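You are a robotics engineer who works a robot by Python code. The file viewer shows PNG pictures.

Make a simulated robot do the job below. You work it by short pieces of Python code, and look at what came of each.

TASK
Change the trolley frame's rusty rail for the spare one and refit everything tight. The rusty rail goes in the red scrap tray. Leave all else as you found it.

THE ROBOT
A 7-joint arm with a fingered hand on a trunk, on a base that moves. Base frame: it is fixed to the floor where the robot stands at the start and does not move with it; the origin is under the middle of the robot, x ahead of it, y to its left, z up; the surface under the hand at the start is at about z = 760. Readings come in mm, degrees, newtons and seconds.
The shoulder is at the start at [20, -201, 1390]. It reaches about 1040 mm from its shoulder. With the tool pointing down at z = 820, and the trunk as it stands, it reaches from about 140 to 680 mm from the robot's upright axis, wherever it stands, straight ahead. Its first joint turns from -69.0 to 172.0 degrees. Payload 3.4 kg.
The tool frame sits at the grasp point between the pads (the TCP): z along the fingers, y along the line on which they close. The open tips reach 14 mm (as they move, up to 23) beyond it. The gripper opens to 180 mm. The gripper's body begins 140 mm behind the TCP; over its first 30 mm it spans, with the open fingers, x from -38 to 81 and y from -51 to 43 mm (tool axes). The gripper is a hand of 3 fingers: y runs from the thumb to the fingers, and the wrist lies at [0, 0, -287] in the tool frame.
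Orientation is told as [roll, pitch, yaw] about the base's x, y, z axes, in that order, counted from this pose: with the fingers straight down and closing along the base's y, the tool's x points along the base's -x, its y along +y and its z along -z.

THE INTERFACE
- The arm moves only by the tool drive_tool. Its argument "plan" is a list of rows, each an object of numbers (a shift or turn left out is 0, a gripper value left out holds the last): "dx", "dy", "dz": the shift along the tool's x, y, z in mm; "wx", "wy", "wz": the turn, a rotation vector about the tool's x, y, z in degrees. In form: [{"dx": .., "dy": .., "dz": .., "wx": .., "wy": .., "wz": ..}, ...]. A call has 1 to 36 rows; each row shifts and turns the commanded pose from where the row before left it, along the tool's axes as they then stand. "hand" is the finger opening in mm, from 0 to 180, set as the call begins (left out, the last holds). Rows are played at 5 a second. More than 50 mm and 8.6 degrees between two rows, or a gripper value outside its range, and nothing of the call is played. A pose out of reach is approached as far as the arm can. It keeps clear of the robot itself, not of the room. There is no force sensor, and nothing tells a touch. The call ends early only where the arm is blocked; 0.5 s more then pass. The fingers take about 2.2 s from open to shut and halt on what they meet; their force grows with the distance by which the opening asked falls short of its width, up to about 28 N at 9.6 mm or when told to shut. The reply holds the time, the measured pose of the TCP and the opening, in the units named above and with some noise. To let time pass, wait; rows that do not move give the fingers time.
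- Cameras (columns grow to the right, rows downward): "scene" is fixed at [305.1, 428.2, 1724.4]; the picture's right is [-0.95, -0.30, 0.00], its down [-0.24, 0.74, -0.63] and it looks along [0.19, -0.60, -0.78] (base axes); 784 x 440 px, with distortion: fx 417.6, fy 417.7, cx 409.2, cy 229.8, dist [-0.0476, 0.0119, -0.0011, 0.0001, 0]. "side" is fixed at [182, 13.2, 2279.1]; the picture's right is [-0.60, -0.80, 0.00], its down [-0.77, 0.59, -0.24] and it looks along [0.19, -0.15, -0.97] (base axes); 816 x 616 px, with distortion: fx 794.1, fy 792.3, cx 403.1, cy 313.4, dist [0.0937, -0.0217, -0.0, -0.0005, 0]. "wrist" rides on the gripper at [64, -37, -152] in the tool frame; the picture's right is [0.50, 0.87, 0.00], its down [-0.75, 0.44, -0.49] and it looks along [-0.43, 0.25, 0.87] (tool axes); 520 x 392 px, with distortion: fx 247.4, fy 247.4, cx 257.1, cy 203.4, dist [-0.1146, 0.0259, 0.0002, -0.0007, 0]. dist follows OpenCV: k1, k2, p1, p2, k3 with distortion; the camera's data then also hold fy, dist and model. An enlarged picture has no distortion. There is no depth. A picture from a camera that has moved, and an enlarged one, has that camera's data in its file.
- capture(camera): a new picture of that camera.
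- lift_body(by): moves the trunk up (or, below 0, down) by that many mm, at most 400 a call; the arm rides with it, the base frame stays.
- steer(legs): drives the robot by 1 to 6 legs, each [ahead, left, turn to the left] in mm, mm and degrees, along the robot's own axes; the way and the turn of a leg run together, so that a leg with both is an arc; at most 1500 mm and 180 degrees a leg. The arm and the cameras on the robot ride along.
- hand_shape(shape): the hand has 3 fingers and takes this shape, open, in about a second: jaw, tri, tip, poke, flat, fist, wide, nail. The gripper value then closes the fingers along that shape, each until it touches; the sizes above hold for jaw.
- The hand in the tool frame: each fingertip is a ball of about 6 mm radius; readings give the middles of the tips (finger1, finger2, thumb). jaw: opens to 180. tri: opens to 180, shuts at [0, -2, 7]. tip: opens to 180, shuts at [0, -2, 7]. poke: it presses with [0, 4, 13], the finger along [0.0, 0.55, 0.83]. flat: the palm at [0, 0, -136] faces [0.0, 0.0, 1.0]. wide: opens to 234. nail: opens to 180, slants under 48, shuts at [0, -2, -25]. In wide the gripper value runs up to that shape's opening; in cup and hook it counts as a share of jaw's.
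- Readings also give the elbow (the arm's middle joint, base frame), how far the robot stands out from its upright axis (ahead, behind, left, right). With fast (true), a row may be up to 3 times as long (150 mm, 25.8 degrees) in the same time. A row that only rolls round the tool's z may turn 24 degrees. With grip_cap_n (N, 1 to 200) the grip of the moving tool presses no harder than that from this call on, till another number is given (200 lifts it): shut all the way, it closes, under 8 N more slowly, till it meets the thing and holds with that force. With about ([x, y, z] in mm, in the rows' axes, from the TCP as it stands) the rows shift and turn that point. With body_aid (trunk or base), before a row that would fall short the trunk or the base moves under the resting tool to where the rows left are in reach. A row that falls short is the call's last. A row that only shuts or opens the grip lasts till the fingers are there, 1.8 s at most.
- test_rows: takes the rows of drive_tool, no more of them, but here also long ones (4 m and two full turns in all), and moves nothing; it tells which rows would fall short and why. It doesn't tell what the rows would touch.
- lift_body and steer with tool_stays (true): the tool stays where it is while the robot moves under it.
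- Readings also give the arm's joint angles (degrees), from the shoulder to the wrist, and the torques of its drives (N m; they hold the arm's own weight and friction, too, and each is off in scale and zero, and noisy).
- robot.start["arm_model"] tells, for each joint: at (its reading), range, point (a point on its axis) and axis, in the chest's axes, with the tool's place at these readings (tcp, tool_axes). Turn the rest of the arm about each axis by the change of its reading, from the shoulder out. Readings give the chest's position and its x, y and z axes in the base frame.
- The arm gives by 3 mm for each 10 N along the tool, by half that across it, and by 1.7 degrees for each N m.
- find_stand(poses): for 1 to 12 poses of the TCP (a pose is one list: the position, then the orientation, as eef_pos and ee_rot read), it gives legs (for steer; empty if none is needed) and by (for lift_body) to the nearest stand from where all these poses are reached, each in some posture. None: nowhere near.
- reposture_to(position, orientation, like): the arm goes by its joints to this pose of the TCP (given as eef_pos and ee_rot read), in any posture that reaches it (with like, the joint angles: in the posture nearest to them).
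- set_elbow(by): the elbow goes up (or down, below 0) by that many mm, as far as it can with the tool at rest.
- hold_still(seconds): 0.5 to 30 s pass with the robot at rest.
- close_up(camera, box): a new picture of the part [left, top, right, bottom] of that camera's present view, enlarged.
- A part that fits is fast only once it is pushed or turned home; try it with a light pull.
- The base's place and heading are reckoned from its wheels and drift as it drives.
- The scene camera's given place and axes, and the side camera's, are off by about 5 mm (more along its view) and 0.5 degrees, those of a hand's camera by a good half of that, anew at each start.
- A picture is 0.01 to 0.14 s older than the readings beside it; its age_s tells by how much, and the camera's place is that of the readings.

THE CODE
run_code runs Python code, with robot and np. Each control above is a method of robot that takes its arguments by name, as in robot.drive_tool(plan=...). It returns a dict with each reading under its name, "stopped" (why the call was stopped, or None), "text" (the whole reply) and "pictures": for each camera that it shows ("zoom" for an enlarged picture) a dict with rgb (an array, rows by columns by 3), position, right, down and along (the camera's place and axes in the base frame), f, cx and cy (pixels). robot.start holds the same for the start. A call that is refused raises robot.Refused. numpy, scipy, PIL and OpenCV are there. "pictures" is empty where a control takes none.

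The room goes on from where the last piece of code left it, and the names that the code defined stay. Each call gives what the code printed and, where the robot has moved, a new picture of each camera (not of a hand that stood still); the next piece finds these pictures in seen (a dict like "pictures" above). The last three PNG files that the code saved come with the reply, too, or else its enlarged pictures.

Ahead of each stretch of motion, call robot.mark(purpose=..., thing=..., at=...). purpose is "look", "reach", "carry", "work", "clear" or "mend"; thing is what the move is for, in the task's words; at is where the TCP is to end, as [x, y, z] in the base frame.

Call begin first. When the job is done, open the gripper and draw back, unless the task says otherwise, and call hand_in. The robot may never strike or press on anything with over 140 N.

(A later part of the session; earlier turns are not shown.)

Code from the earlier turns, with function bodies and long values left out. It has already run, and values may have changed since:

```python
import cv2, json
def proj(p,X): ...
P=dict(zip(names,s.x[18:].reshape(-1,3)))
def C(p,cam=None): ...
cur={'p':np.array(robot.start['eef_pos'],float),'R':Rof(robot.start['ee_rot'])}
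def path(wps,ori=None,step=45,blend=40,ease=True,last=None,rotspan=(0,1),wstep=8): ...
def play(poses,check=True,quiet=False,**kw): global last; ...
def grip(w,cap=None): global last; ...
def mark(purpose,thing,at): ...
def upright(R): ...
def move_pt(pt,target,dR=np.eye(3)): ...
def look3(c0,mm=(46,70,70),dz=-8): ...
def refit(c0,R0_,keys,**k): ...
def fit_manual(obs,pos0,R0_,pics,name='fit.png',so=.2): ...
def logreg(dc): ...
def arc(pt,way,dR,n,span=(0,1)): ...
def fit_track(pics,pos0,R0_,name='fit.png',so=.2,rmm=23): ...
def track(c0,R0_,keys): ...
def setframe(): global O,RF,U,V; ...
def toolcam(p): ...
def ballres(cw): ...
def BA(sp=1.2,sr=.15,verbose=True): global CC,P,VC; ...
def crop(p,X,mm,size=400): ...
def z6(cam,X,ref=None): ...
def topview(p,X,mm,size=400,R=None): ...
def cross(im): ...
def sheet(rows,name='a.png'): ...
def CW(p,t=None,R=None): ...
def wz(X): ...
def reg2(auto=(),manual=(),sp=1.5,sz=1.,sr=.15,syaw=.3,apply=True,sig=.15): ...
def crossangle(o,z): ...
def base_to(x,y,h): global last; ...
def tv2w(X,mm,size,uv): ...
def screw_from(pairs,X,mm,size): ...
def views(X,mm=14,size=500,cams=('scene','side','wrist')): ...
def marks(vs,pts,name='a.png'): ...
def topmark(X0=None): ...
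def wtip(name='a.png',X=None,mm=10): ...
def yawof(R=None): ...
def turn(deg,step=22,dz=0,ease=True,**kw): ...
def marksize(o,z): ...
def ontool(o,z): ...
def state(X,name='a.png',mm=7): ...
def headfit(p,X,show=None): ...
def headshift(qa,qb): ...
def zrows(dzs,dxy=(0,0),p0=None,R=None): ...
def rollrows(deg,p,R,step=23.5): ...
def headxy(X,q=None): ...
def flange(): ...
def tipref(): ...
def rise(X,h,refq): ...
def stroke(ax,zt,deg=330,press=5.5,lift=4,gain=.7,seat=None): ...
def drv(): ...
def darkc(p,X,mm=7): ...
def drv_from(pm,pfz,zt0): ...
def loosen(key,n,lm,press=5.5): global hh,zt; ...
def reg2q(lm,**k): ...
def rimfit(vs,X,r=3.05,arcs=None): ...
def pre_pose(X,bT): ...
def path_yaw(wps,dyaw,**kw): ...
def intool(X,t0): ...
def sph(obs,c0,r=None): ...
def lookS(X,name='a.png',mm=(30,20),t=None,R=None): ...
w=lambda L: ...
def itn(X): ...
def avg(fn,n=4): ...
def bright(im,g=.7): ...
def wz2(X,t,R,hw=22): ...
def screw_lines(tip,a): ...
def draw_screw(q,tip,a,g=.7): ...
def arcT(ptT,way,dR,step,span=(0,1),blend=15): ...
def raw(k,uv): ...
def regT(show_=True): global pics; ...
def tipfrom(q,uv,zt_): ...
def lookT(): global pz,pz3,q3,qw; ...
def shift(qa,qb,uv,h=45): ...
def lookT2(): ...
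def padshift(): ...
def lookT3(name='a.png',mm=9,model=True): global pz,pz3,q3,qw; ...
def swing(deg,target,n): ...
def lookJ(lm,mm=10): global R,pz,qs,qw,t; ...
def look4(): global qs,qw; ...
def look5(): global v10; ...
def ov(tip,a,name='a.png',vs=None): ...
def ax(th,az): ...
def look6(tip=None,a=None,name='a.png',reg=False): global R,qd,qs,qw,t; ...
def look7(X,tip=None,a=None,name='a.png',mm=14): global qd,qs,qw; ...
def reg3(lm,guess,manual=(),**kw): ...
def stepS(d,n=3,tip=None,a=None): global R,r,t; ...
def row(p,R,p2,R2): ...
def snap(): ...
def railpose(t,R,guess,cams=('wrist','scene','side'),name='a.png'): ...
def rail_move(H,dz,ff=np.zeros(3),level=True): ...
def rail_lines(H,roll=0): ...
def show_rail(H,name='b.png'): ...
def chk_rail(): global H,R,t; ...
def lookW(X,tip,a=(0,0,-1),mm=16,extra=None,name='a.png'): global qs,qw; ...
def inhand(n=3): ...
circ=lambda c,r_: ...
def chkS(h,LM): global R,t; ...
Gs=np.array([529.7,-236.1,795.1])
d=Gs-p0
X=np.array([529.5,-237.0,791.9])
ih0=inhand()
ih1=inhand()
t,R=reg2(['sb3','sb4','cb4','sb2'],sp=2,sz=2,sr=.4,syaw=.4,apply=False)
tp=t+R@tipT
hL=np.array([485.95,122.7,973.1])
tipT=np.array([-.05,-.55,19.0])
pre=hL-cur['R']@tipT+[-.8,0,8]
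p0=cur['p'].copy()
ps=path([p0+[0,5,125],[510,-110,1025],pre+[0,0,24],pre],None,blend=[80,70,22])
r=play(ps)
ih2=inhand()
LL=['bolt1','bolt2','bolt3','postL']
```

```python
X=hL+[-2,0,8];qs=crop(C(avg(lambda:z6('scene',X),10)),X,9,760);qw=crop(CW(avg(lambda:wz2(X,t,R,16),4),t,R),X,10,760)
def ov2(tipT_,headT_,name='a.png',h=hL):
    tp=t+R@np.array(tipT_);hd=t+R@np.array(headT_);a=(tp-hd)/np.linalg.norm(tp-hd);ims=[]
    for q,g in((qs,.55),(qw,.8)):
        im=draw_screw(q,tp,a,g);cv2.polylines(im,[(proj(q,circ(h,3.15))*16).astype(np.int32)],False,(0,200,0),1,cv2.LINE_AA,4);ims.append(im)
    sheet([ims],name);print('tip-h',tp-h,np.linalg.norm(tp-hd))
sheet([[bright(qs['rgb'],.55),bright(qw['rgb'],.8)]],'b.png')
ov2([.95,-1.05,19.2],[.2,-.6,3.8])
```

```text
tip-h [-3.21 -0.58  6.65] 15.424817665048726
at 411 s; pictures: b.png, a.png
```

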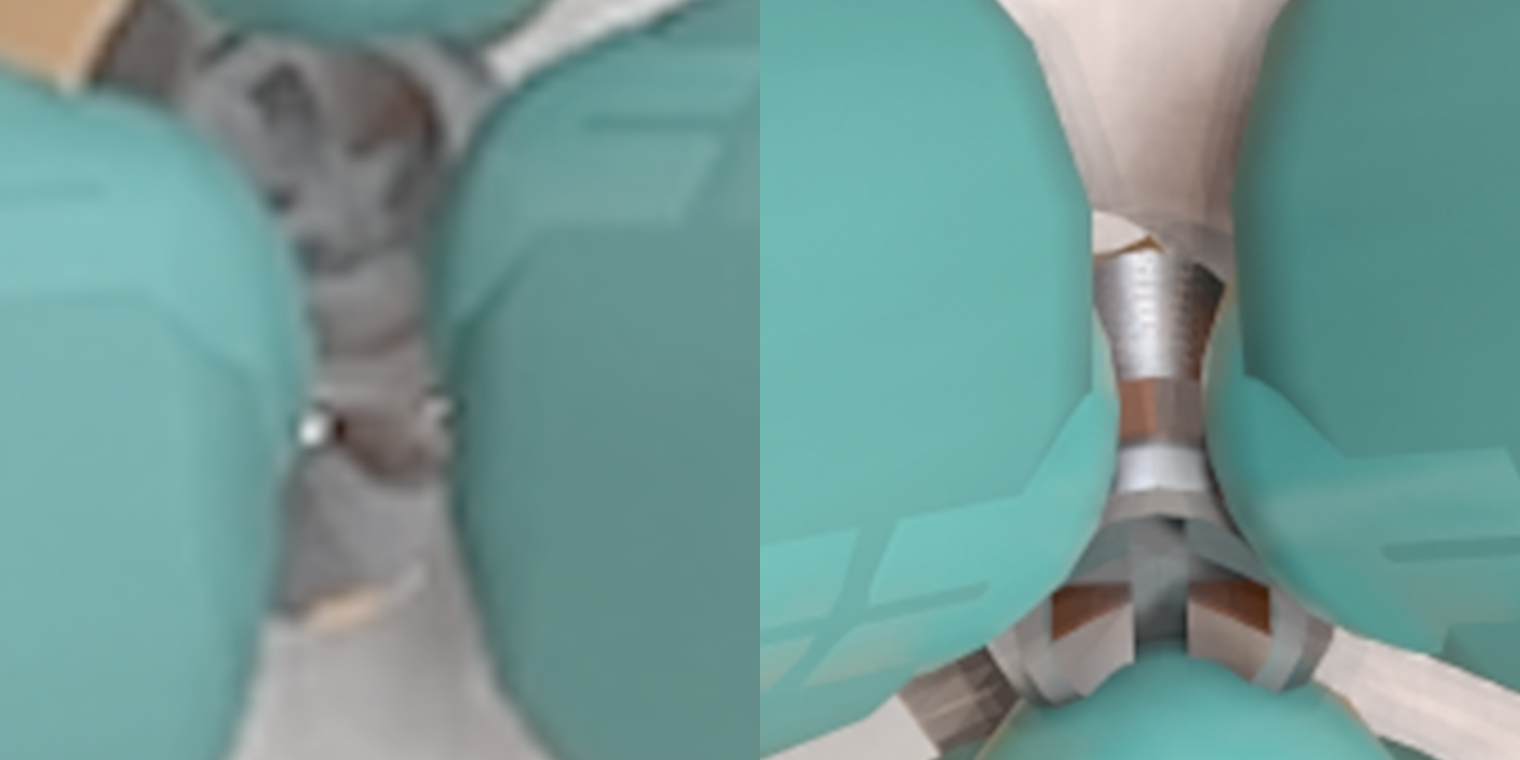

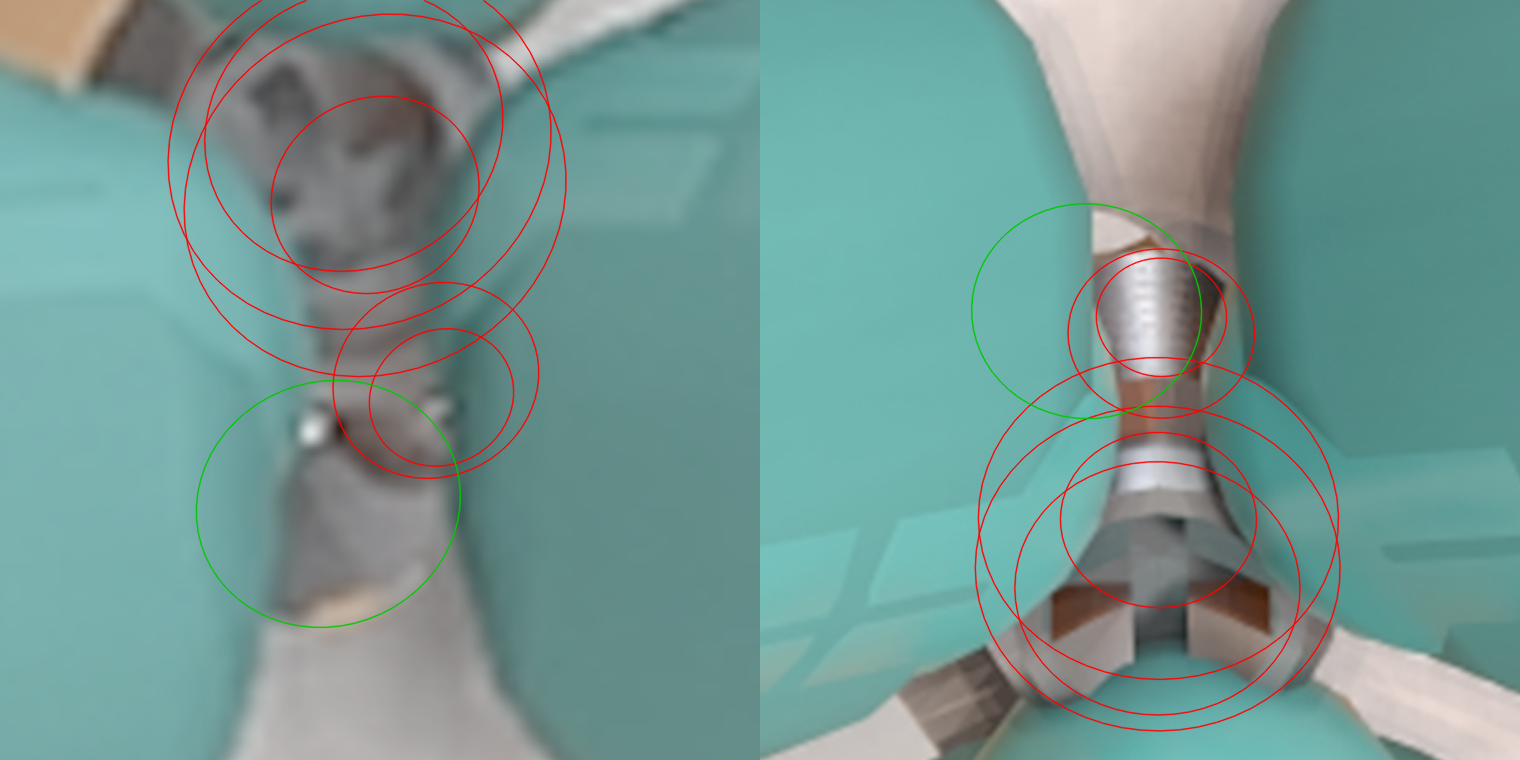

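```python
tipT=np.array([.9,-1.0,19.3]);headT=np.array([.2,-.6,3.9])
p0=cur['p'].copy();d=np.array([2.6,.4,-5.2])
r=play([(p0+d*[.7,.7,.35],cur['R']),(p0+d*[1,1,.8],cur['R']),(p0+d,cur['R'])])
def chk2(h=hL,LM=LL):
    global t,R,qs,qw
    t,R=reg2(LM,sp=3,sz=3,sr=.4,syaw=.4,apply=False)
    X=h+[0,0,5];qs=crop(C(avg(lambda:z6('scene',X),8)),X,10,760);qw=crop(CW(avg(lambda:wz2(X,t,R,18),3),t,R),X,11,760);ov2(tipT,headT,h=h);print(r['fingertips'])
chk2();ih3=inhand();sheet([[ih2['rgb'],ih3['rgb']]],'b.png')
```

```text
t 411.7 pos [489.6 126.8 994.5] d [ 2.09  3.2  -0.4 ] rot [0.0, 0.5, 20.1] w 8.5 stop None
   q [78.3, 9.0, -94.2, 103.7, 77.4, -87.1, -14.5] tq [15.37, -2.27, 10.06, 1.18, -1.1, 0.02, -0.06] chest [31.3, -7.2, 1391.3]
reg [ 0.68 -0.58 -0.93  0.01  0.35 -0.07] res [ 0.05 -0.06  0.02  0.02 -0.09  0.03  0.    0.01] -> [488.19 123.02 993.97] [ 0.13  0.33 19.93]
tip-h [ 1.62 -0.93  1.57] 15.421089455677274
[[7.6, 3.6, 7.1], [-7.5, 4.3, 7.2], [0.5, -9.4, 6.4]]
at 412 s; pictures: scene, wrist, side, a.png, b.png
```

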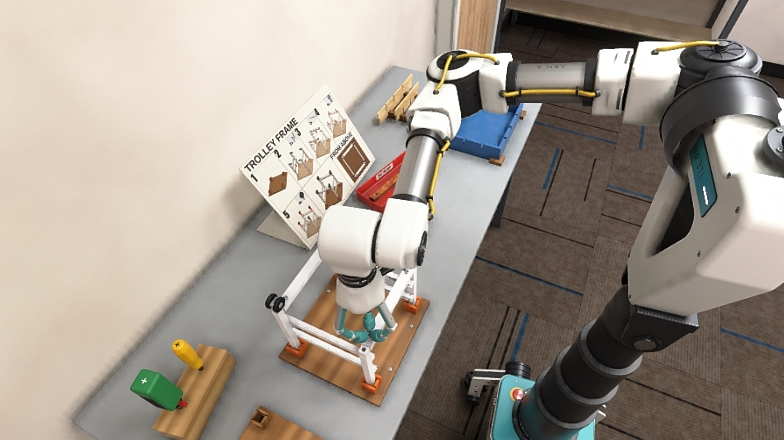

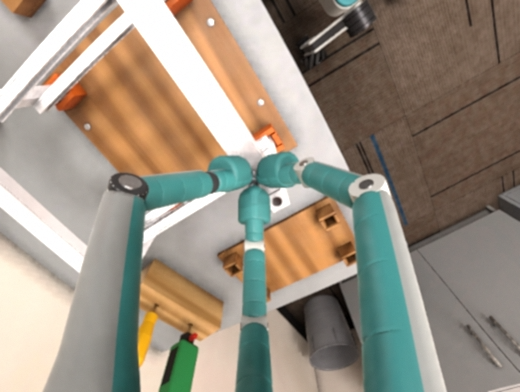

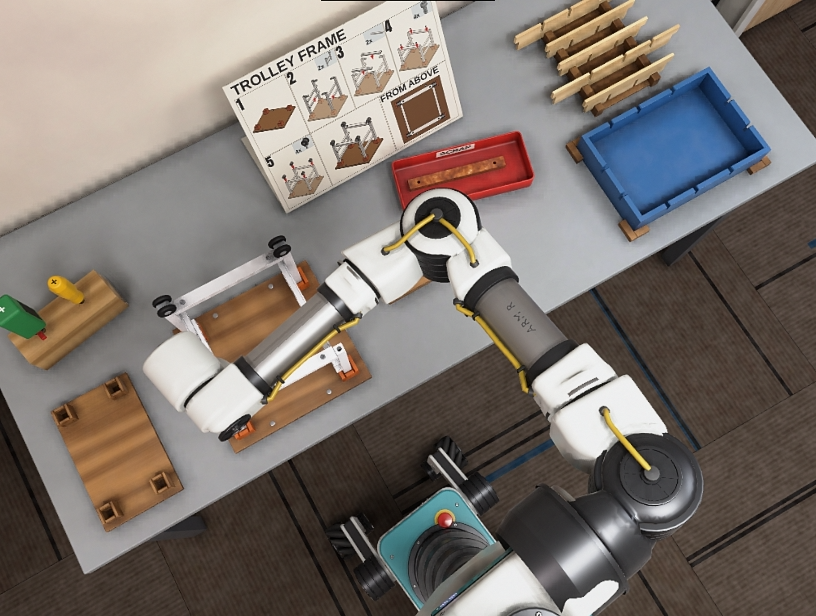

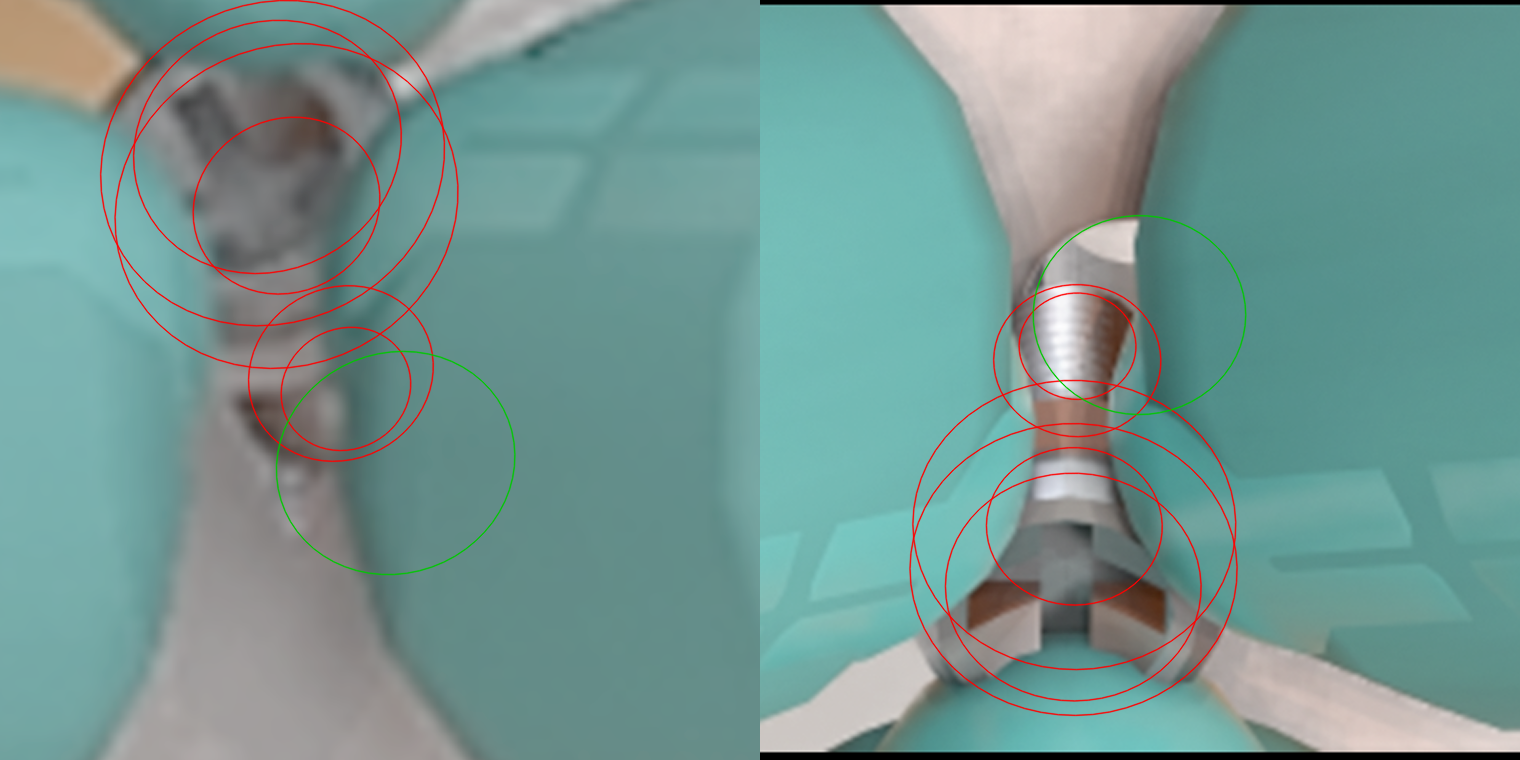

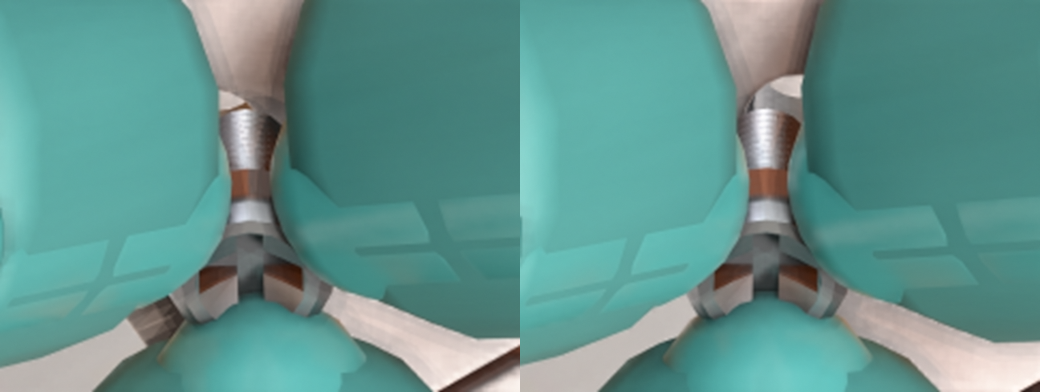

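```python
tipT=tipT+[-.12,-.1,.05]
p0=cur['p'].copy();d=np.array([-.9,.45,-.4])
r=play([(p0+d,cur['R'])]);chk2();ih4=inhand();sheet([[ih2['rgb'],ih3['rgb'],ih4['rgb']]],'b.png')
```

```text
t 412.3 pos [488.3 127.8 994.6] d [1.69 3.75 0.1 ] rot [0.0, 0.5, 20.1] w 8.5 stop None
   q [78.2, 8.9, -94.2, 103.7, 77.4, -87.1, -14.4] tq [15.63, -2.38, 10.33, 1.43, -1.04, -0.13, 0.01] chest [31.4, -7.2, 1391.3]
reg [ 1.4  -0.25 -0.76  0.    0.35 -0.07] res [ 0.04 -0.05  0.02  0.02 -0.09  0.03  0.    0.01] -> [488.01 123.8  993.74] [ 0.13  0.33 19.93]
tip-h [ 1.58 -0.19  1.29] 15.468965705566667
[[7.6, 3.6, 7.1], [-7.5, 4.3, 7.2], [0.5, -9.4, 6.4]]
at 412 s; pictures: scene, wrist, side, a.png, b.png
```

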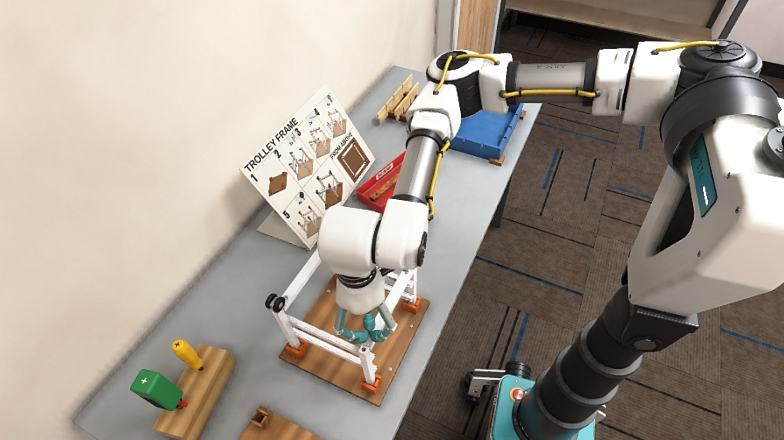

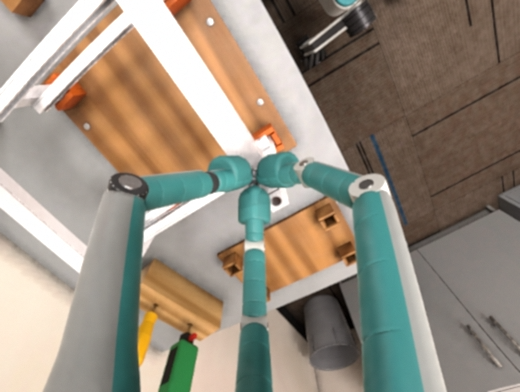

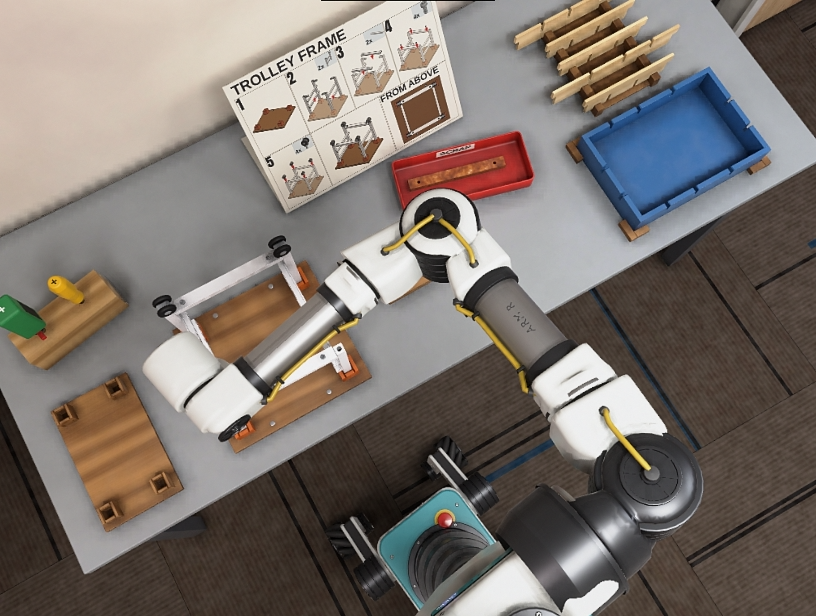

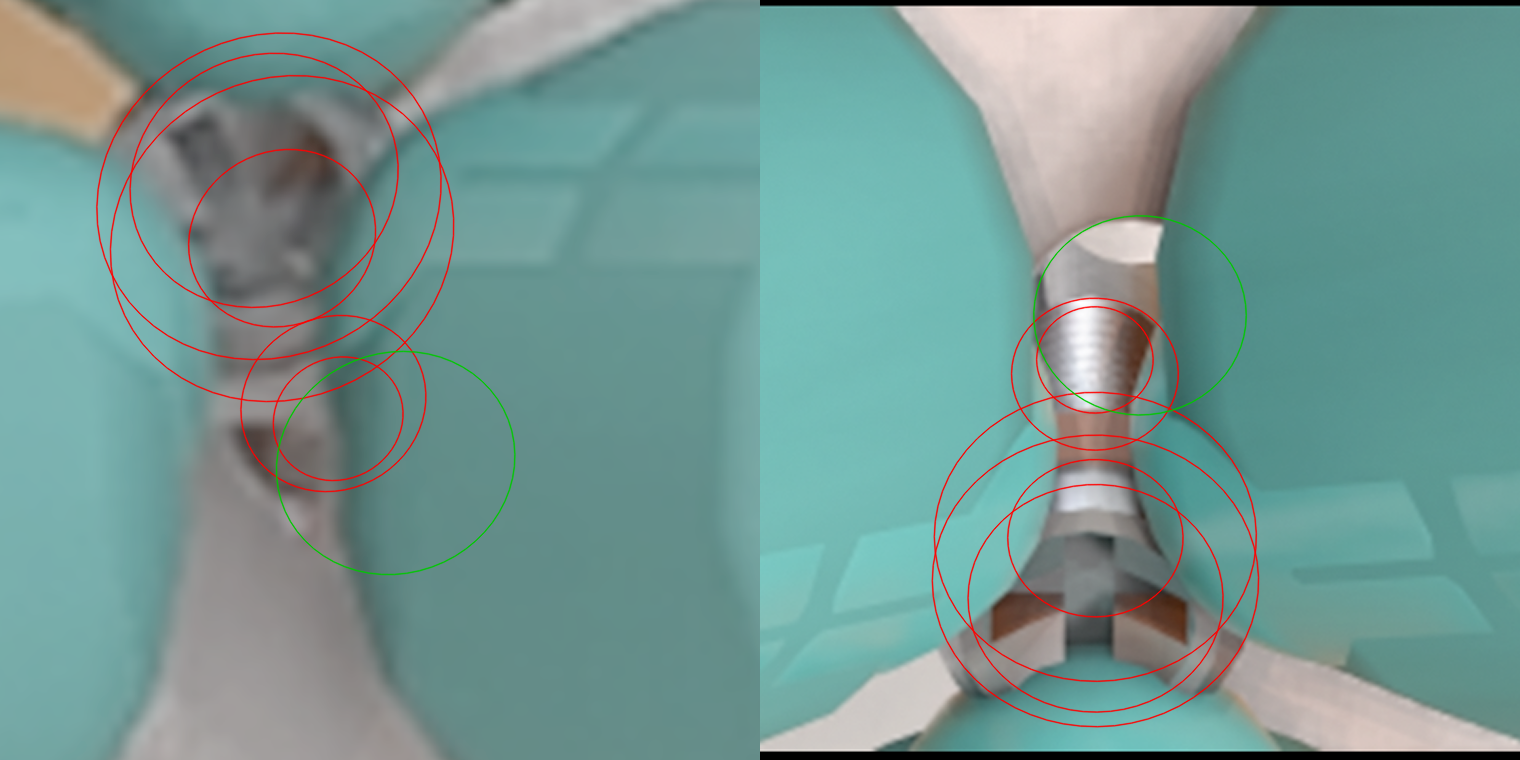

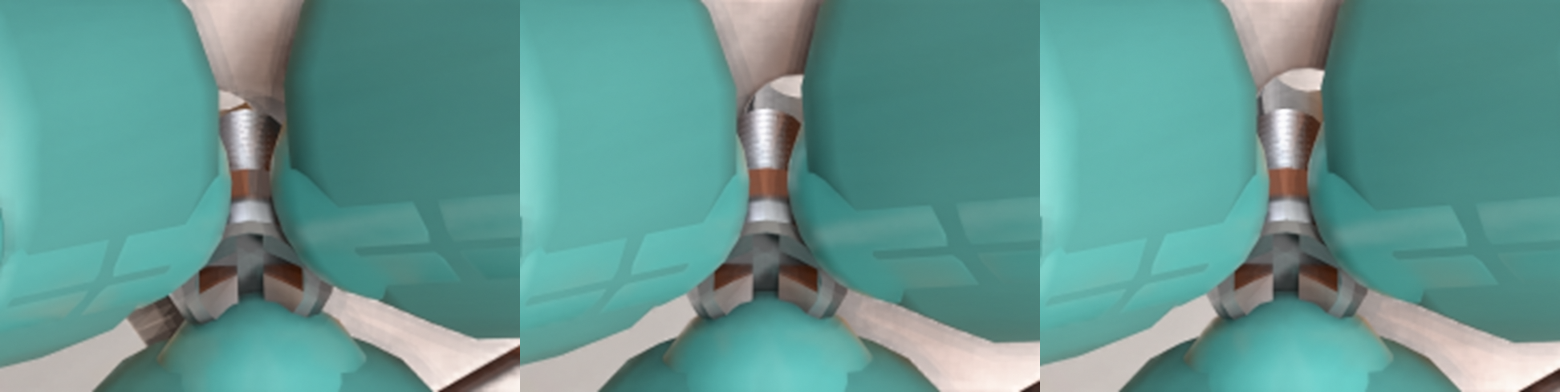

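```python
p0=cur['p'].copy();d=np.array([-1.1,0,-.3])
r=play([(p0+d,cur['R'])]);chk2()
```

```text
t 412.6 pos [488.2 127.8 994.6] d [2.69 3.75 0.4 ] rot [0.0, 0.5, 20.1] w 8.6 stop None
   q [78.2, 8.9, -94.2, 103.7, 77.4, -87.1, -14.4] tq [15.69, -2.14, 10.31, 1.47, -1.04, -0.07, -0.01] chest [31.4, -7.2, 1391.3]
reg [ 2.4  -0.25 -0.39  0.03  0.36 -0.07] res [ 0.05 -0.09  0.04  0.02 -0.12  0.07  0.01  0.01] -> [487.92 123.8  993.81] [ 0.15  0.33 19.93]
tip-h [ 1.49 -0.19  1.36] 15.468965705566763
[[7.6, 3.6, 7.1], [-6.9, 4.9, 6.5], [0.5, -9.4, 6.4]]
at 413 s; pictures: scene, wrist, side, a.png
```

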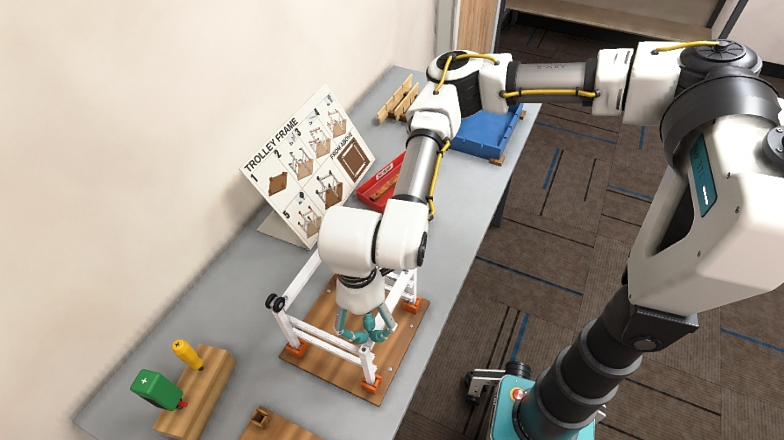

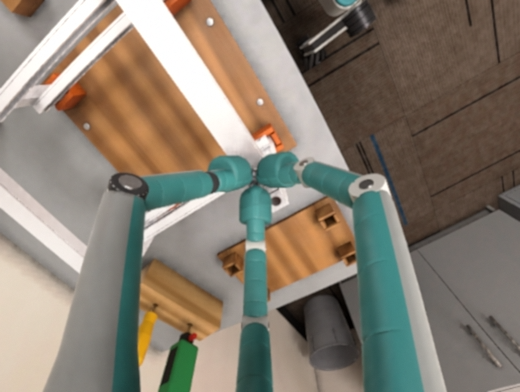

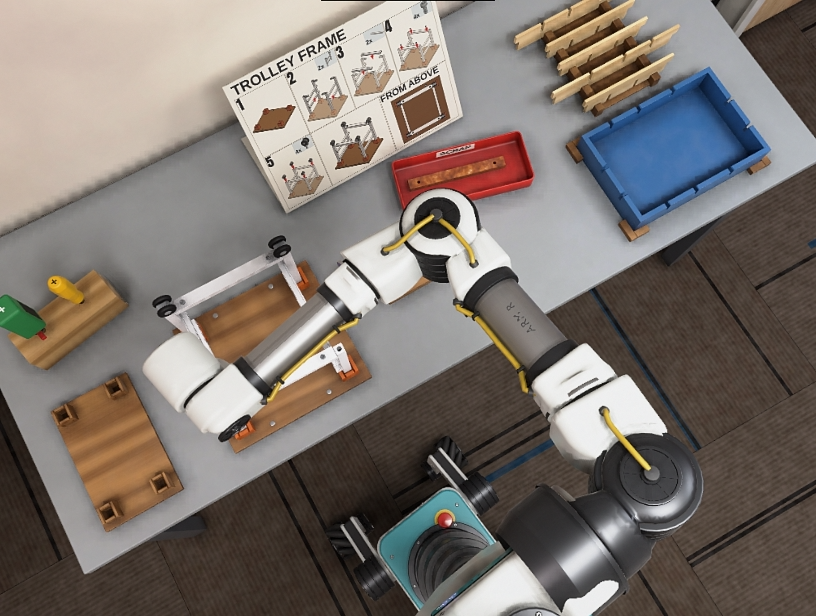

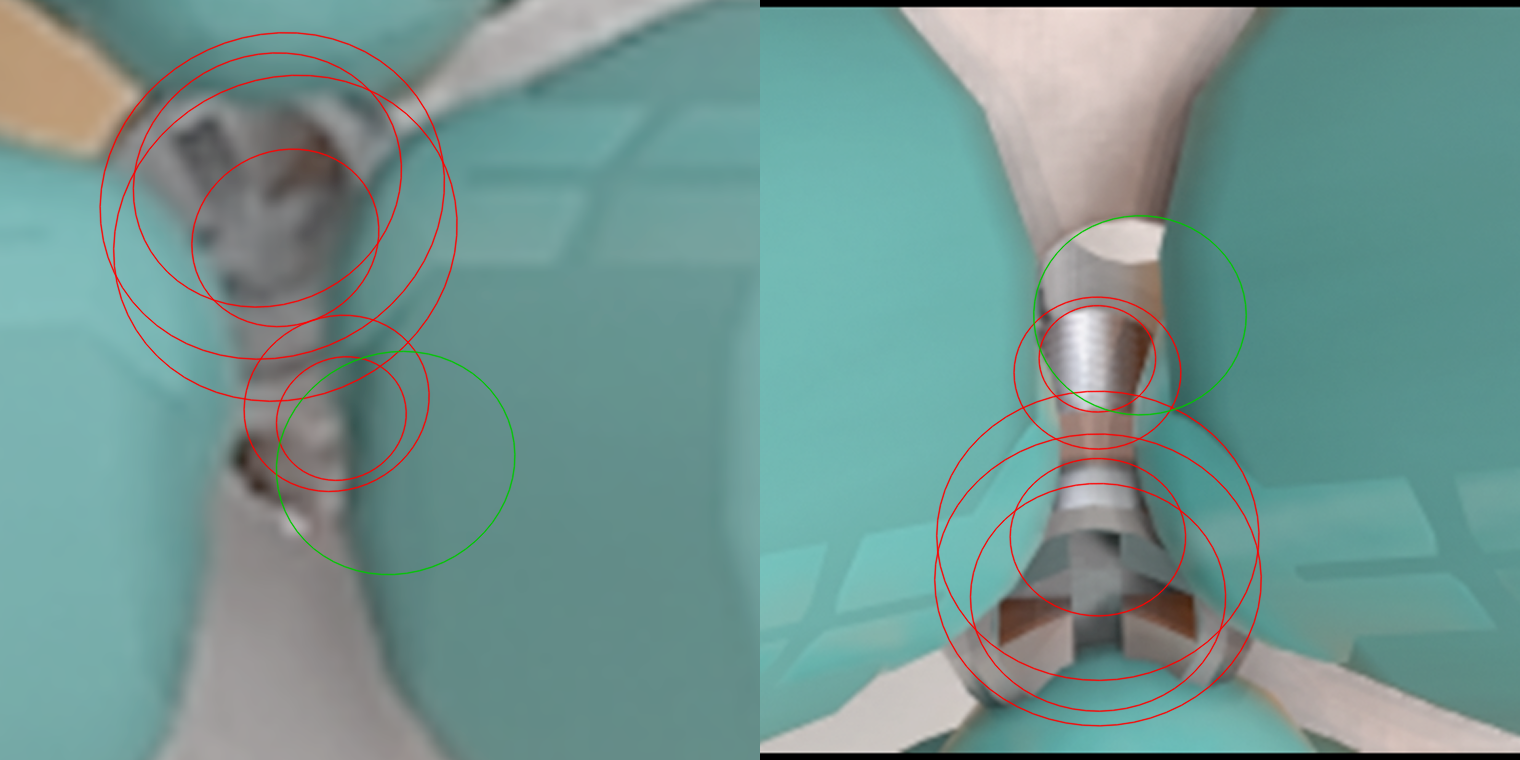

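```python
tipT=tipT+[-.35,.1,.0]
r=play([(cur['p'],cur['R'])]*3);chk2()
```

```text
t 413.3 pos [488.2 127.8 994.7] d [2.69 3.75 0.5 ] rot [0.0, 0.3, 20.2] w 8.6 stop None
   q [78.2, 8.9, -94.2, 103.7, 77.4, -87.1, -14.4] tq [15.81, -1.08, 10.44, 1.45, -0.97, -0.07, -0.01] chest [31.4, -7.2, 1391.3]
reg [ 2.36 -0.21 -0.36  0.03  0.36 -0.06] res [ 0.05 -0.1   0.04  0.02 -0.12  0.09  0.01  0.  ] -> [487.88 123.84 993.84] [ 0.15  0.32 19.94]
tip-h [1.74 0.06 1.39] 15.456888432022785
[[7.6, 3.6, 7.1], [-6.9, 4.9, 6.5], [0.5, -9.4, 6.4]]
at 413 s; pictures: scene, wrist, side, a.png
```

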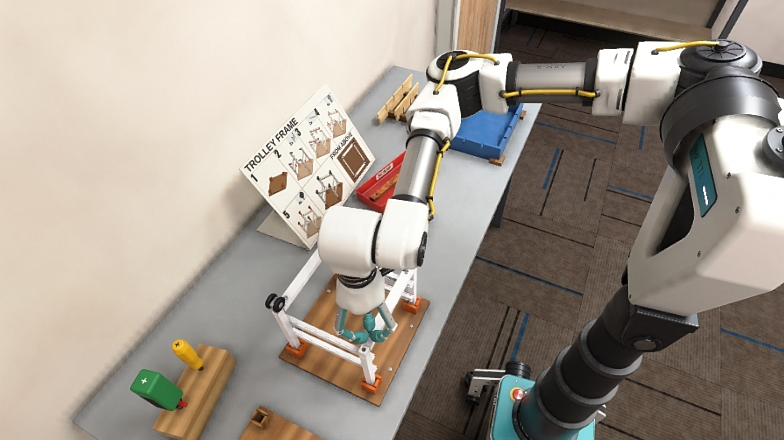

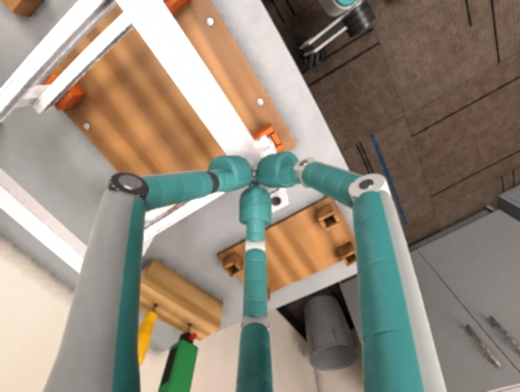

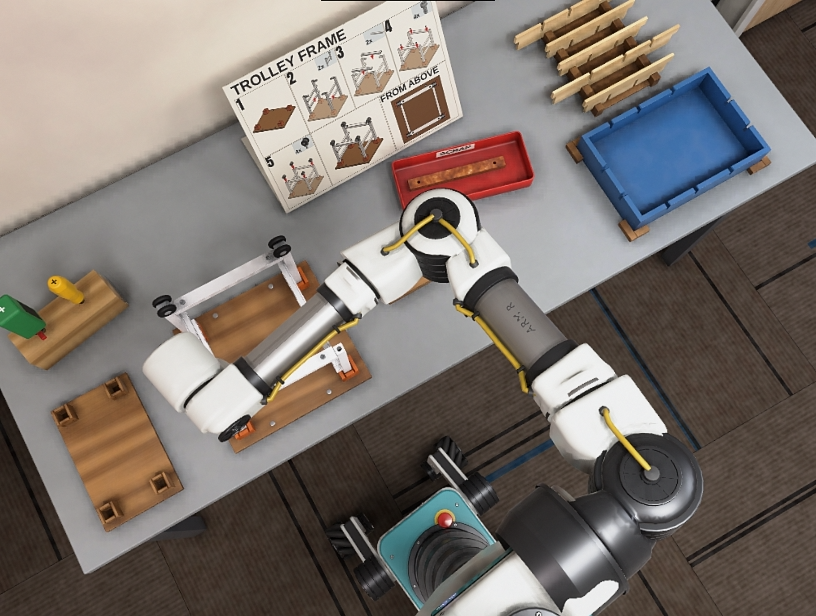

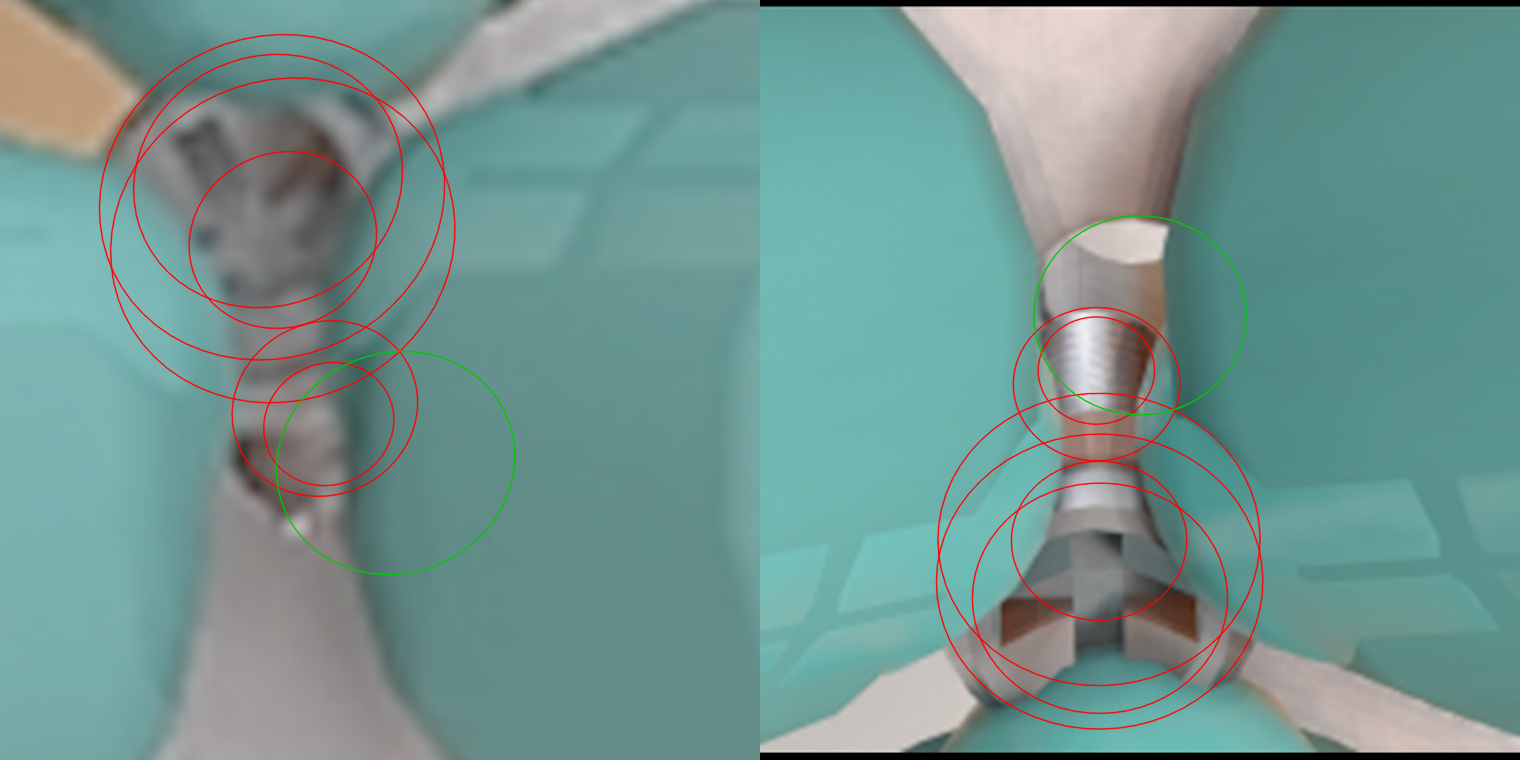

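```python
tipT=tipT+[0,.15,.25]
p0=cur['p'].copy();d=np.array([-1.2,-.1,.2])
r=play([(p0+d,cur['R'])]*2);chk2()
```

```text
t 414.0 pos [487.6 128.1 994.5] d [3.29 4.15 0.1 ] rot [0.0, 0.3, 20.2] w 8.7 stop None
   q [78.2, 8.9, -94.2, 103.9, 77.3, -87.2, -14.2] tq [15.33, -2.0, 10.24, 1.69, -0.97, -0.06, -0.02] chest [31.3, -7.2, 1391.3]
reg [ 2.23  0.03 -0.38  0.03  0.33 -0.09] res [ 0.02 -0.09  0.04  0.01 -0.1   0.1   0.02 -0.  ] -> [486.54 123.98 994.02] [ 0.14  0.3  19.91]
tip-h [0.36 0.35 1.32] 15.703674729183556
[[7.5, 4.2, 6.0], [-7.6, 3.7, 6.3], [0.5, -9.4, 6.4]]
at 414 s; pictures: scene, wrist, side, a.png
```

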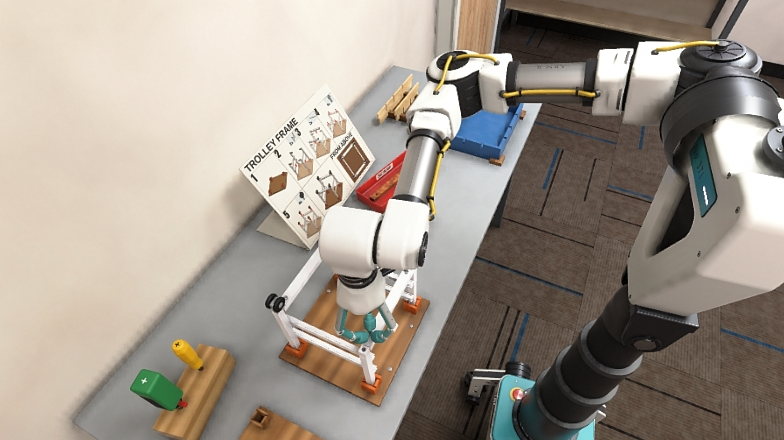

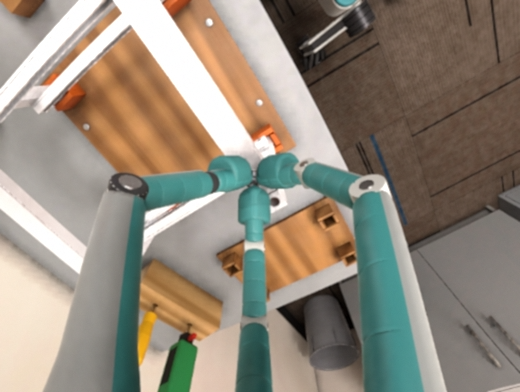

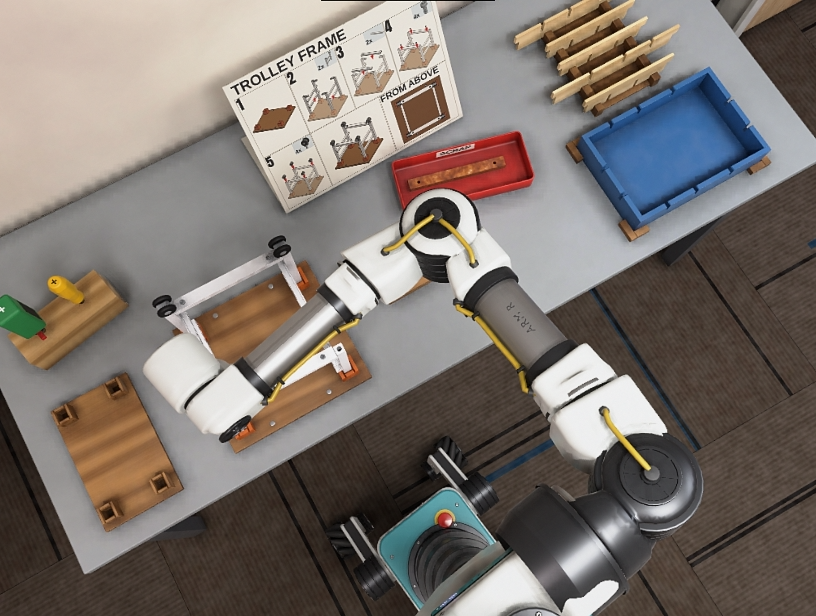

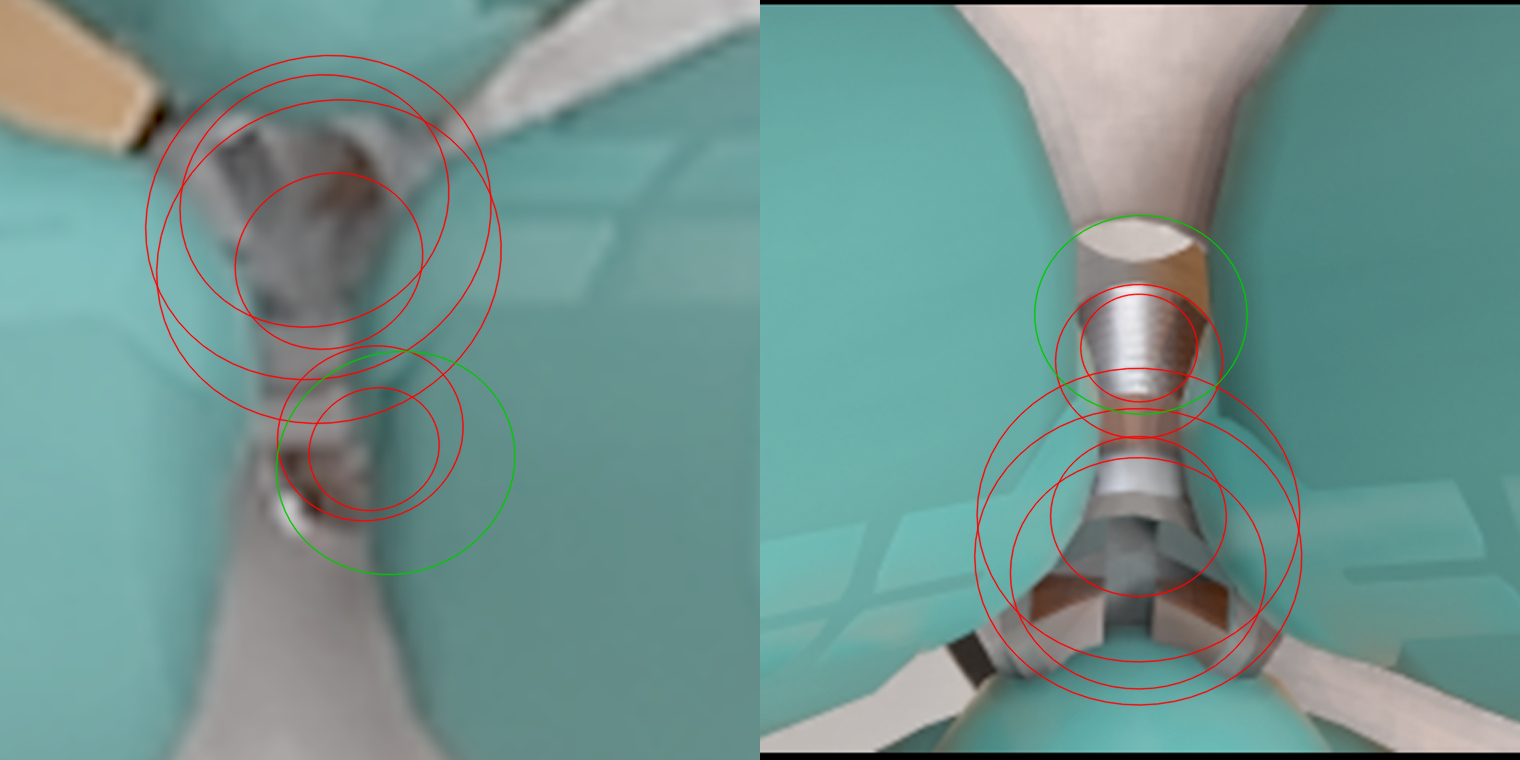

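```python
p0=cur['p'].copy();d=np.array([.8,-.25,-3.6])
r=play([(p0+d*[1,1,.25],cur['R']),(p0+d*[1,1,.6],cur['R']),(p0+d,cur['R']),(p0+d,cur['R'])]);chk2()
```

```text
t 415.0 pos [486.3 127.9 991.8] d [1.19 4.2  1.  ] rot [0.1, 0.4, 20.2] w 7.9 stop None
   q [78.0, 9.0, -94.4, 103.9, 77.1, -87.0, -14.2] tq [15.28, -0.86, 10.14, 1.43, -1.07, -0.03, -0.01] chest [31.4, -7.2, 1391.3]
reg [ 1.12 -0.32  0.27  0.01  0.36 -0.07] res [ 0.05 -0.1   0.04  0.03 -0.12  0.08  0.01  0.  ] -> [486.23 123.38 991.07] [ 0.13  0.33 19.93]
tip-h [ 0.05 -0.26 -1.63] 15.70367472918358
[[7.5, 4.7, 7.4], [-7.6, 3.7, 6.3], [0.5, -9.4, 6.4]]
at 415 s; pictures: scene, wrist, side, a.png
```

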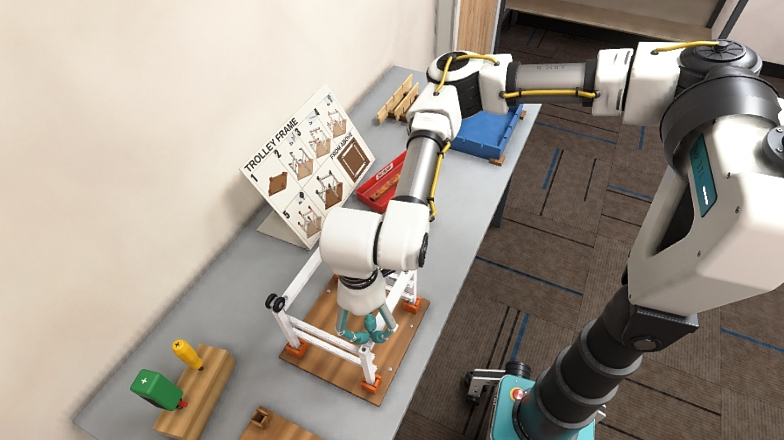

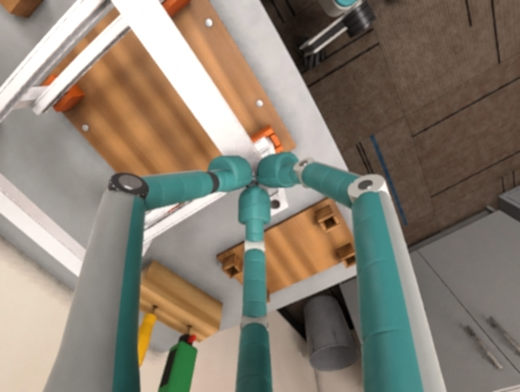

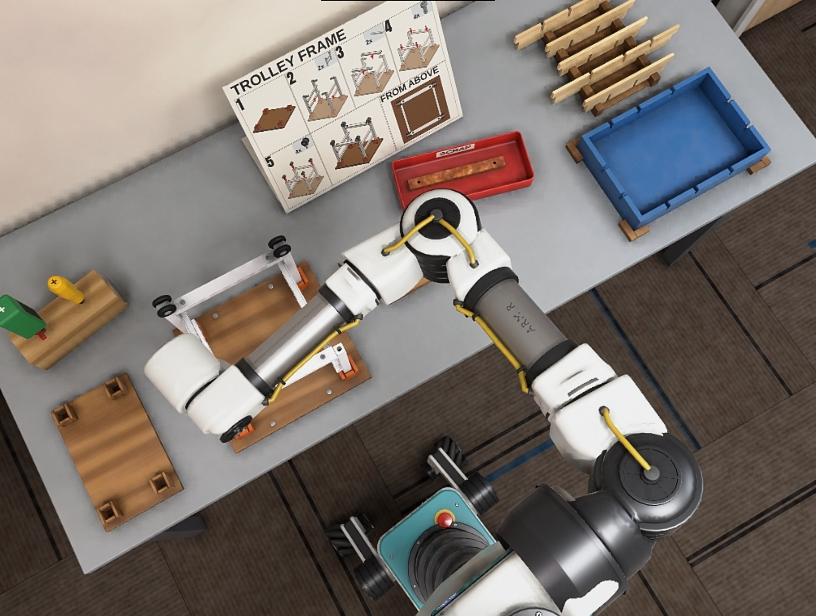

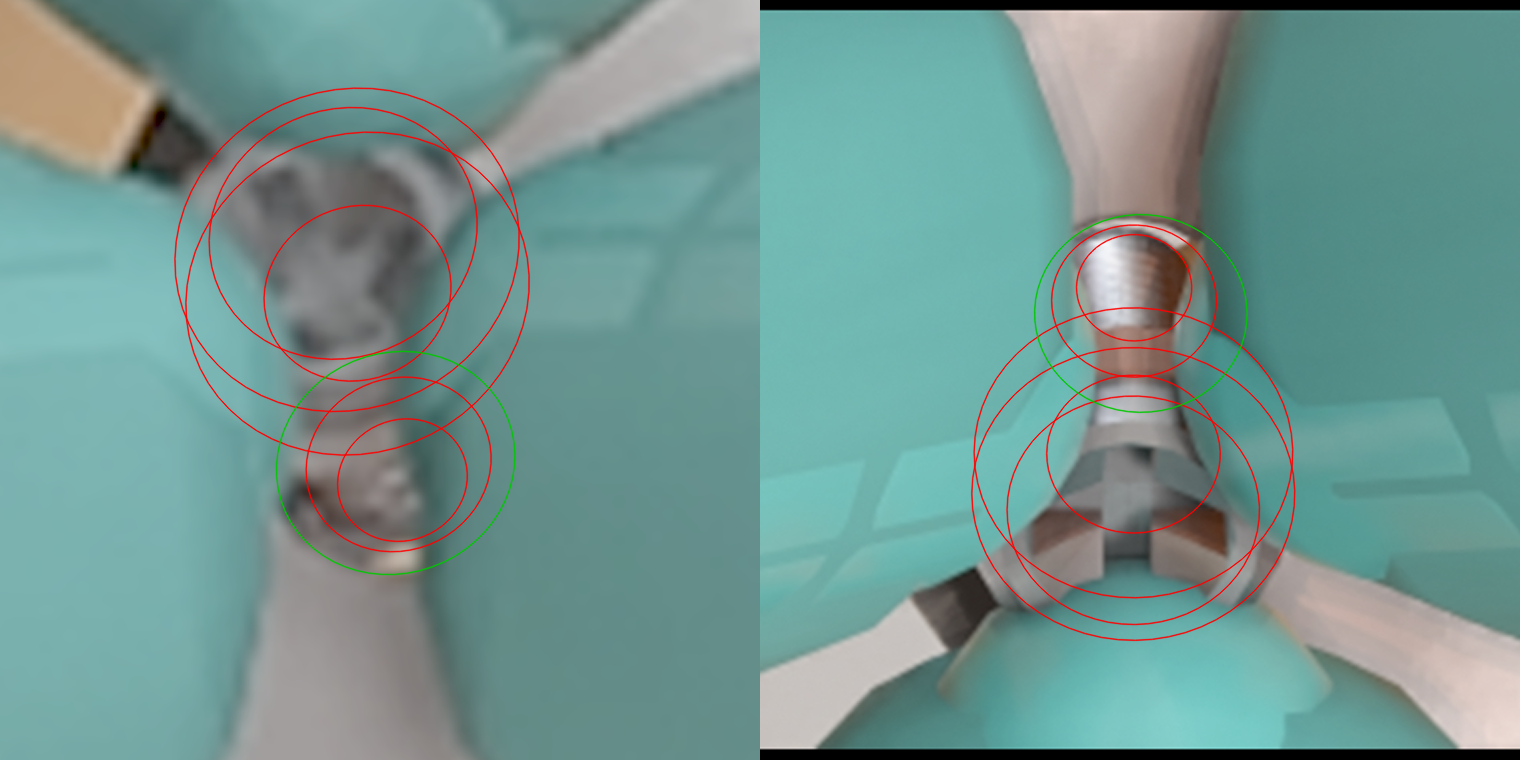

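```python
p0=cur['p'].copy();d=np.array([0,.1,-4.4])
r=play([(p0+d*[1,1,.25],cur['R']),(p0+d*[1,1,.6],cur['R']),(p0+d,cur['R']),(p0+d,cur['R'])]);chk2()
```

```text
t 415.9 pos [487.3 127.4 987.5] d [2.19 3.6  1.1 ] rot [0.1, 0.4, 20.2] w 7.9 stop None
   q [77.6, 9.0, -94.7, 103.7, 76.6, -86.7, -14.2] tq [15.4, -1.69, 10.22, 1.59, -1.13, 0.13, 0.0] chest [31.4, -7.3, 1391.3]
reg [ 0.66 -0.76  0.04  0.07  0.36 -0.08] res [ 0.05 -0.08  0.02  0.03 -0.1   0.05  0.    0.  ] -> [485.78 123.04 986.44] [ 0.19  0.31 19.92]
tip-h [-0.41 -0.58 -6.26] 15.703674729183572
[[8.8, 2.7, 7.3], [-7.1, 5.2, 6.1], [0.1, -8.4, 7.3]]
at 416 s; pictures: scene, wrist, side, a.png
```

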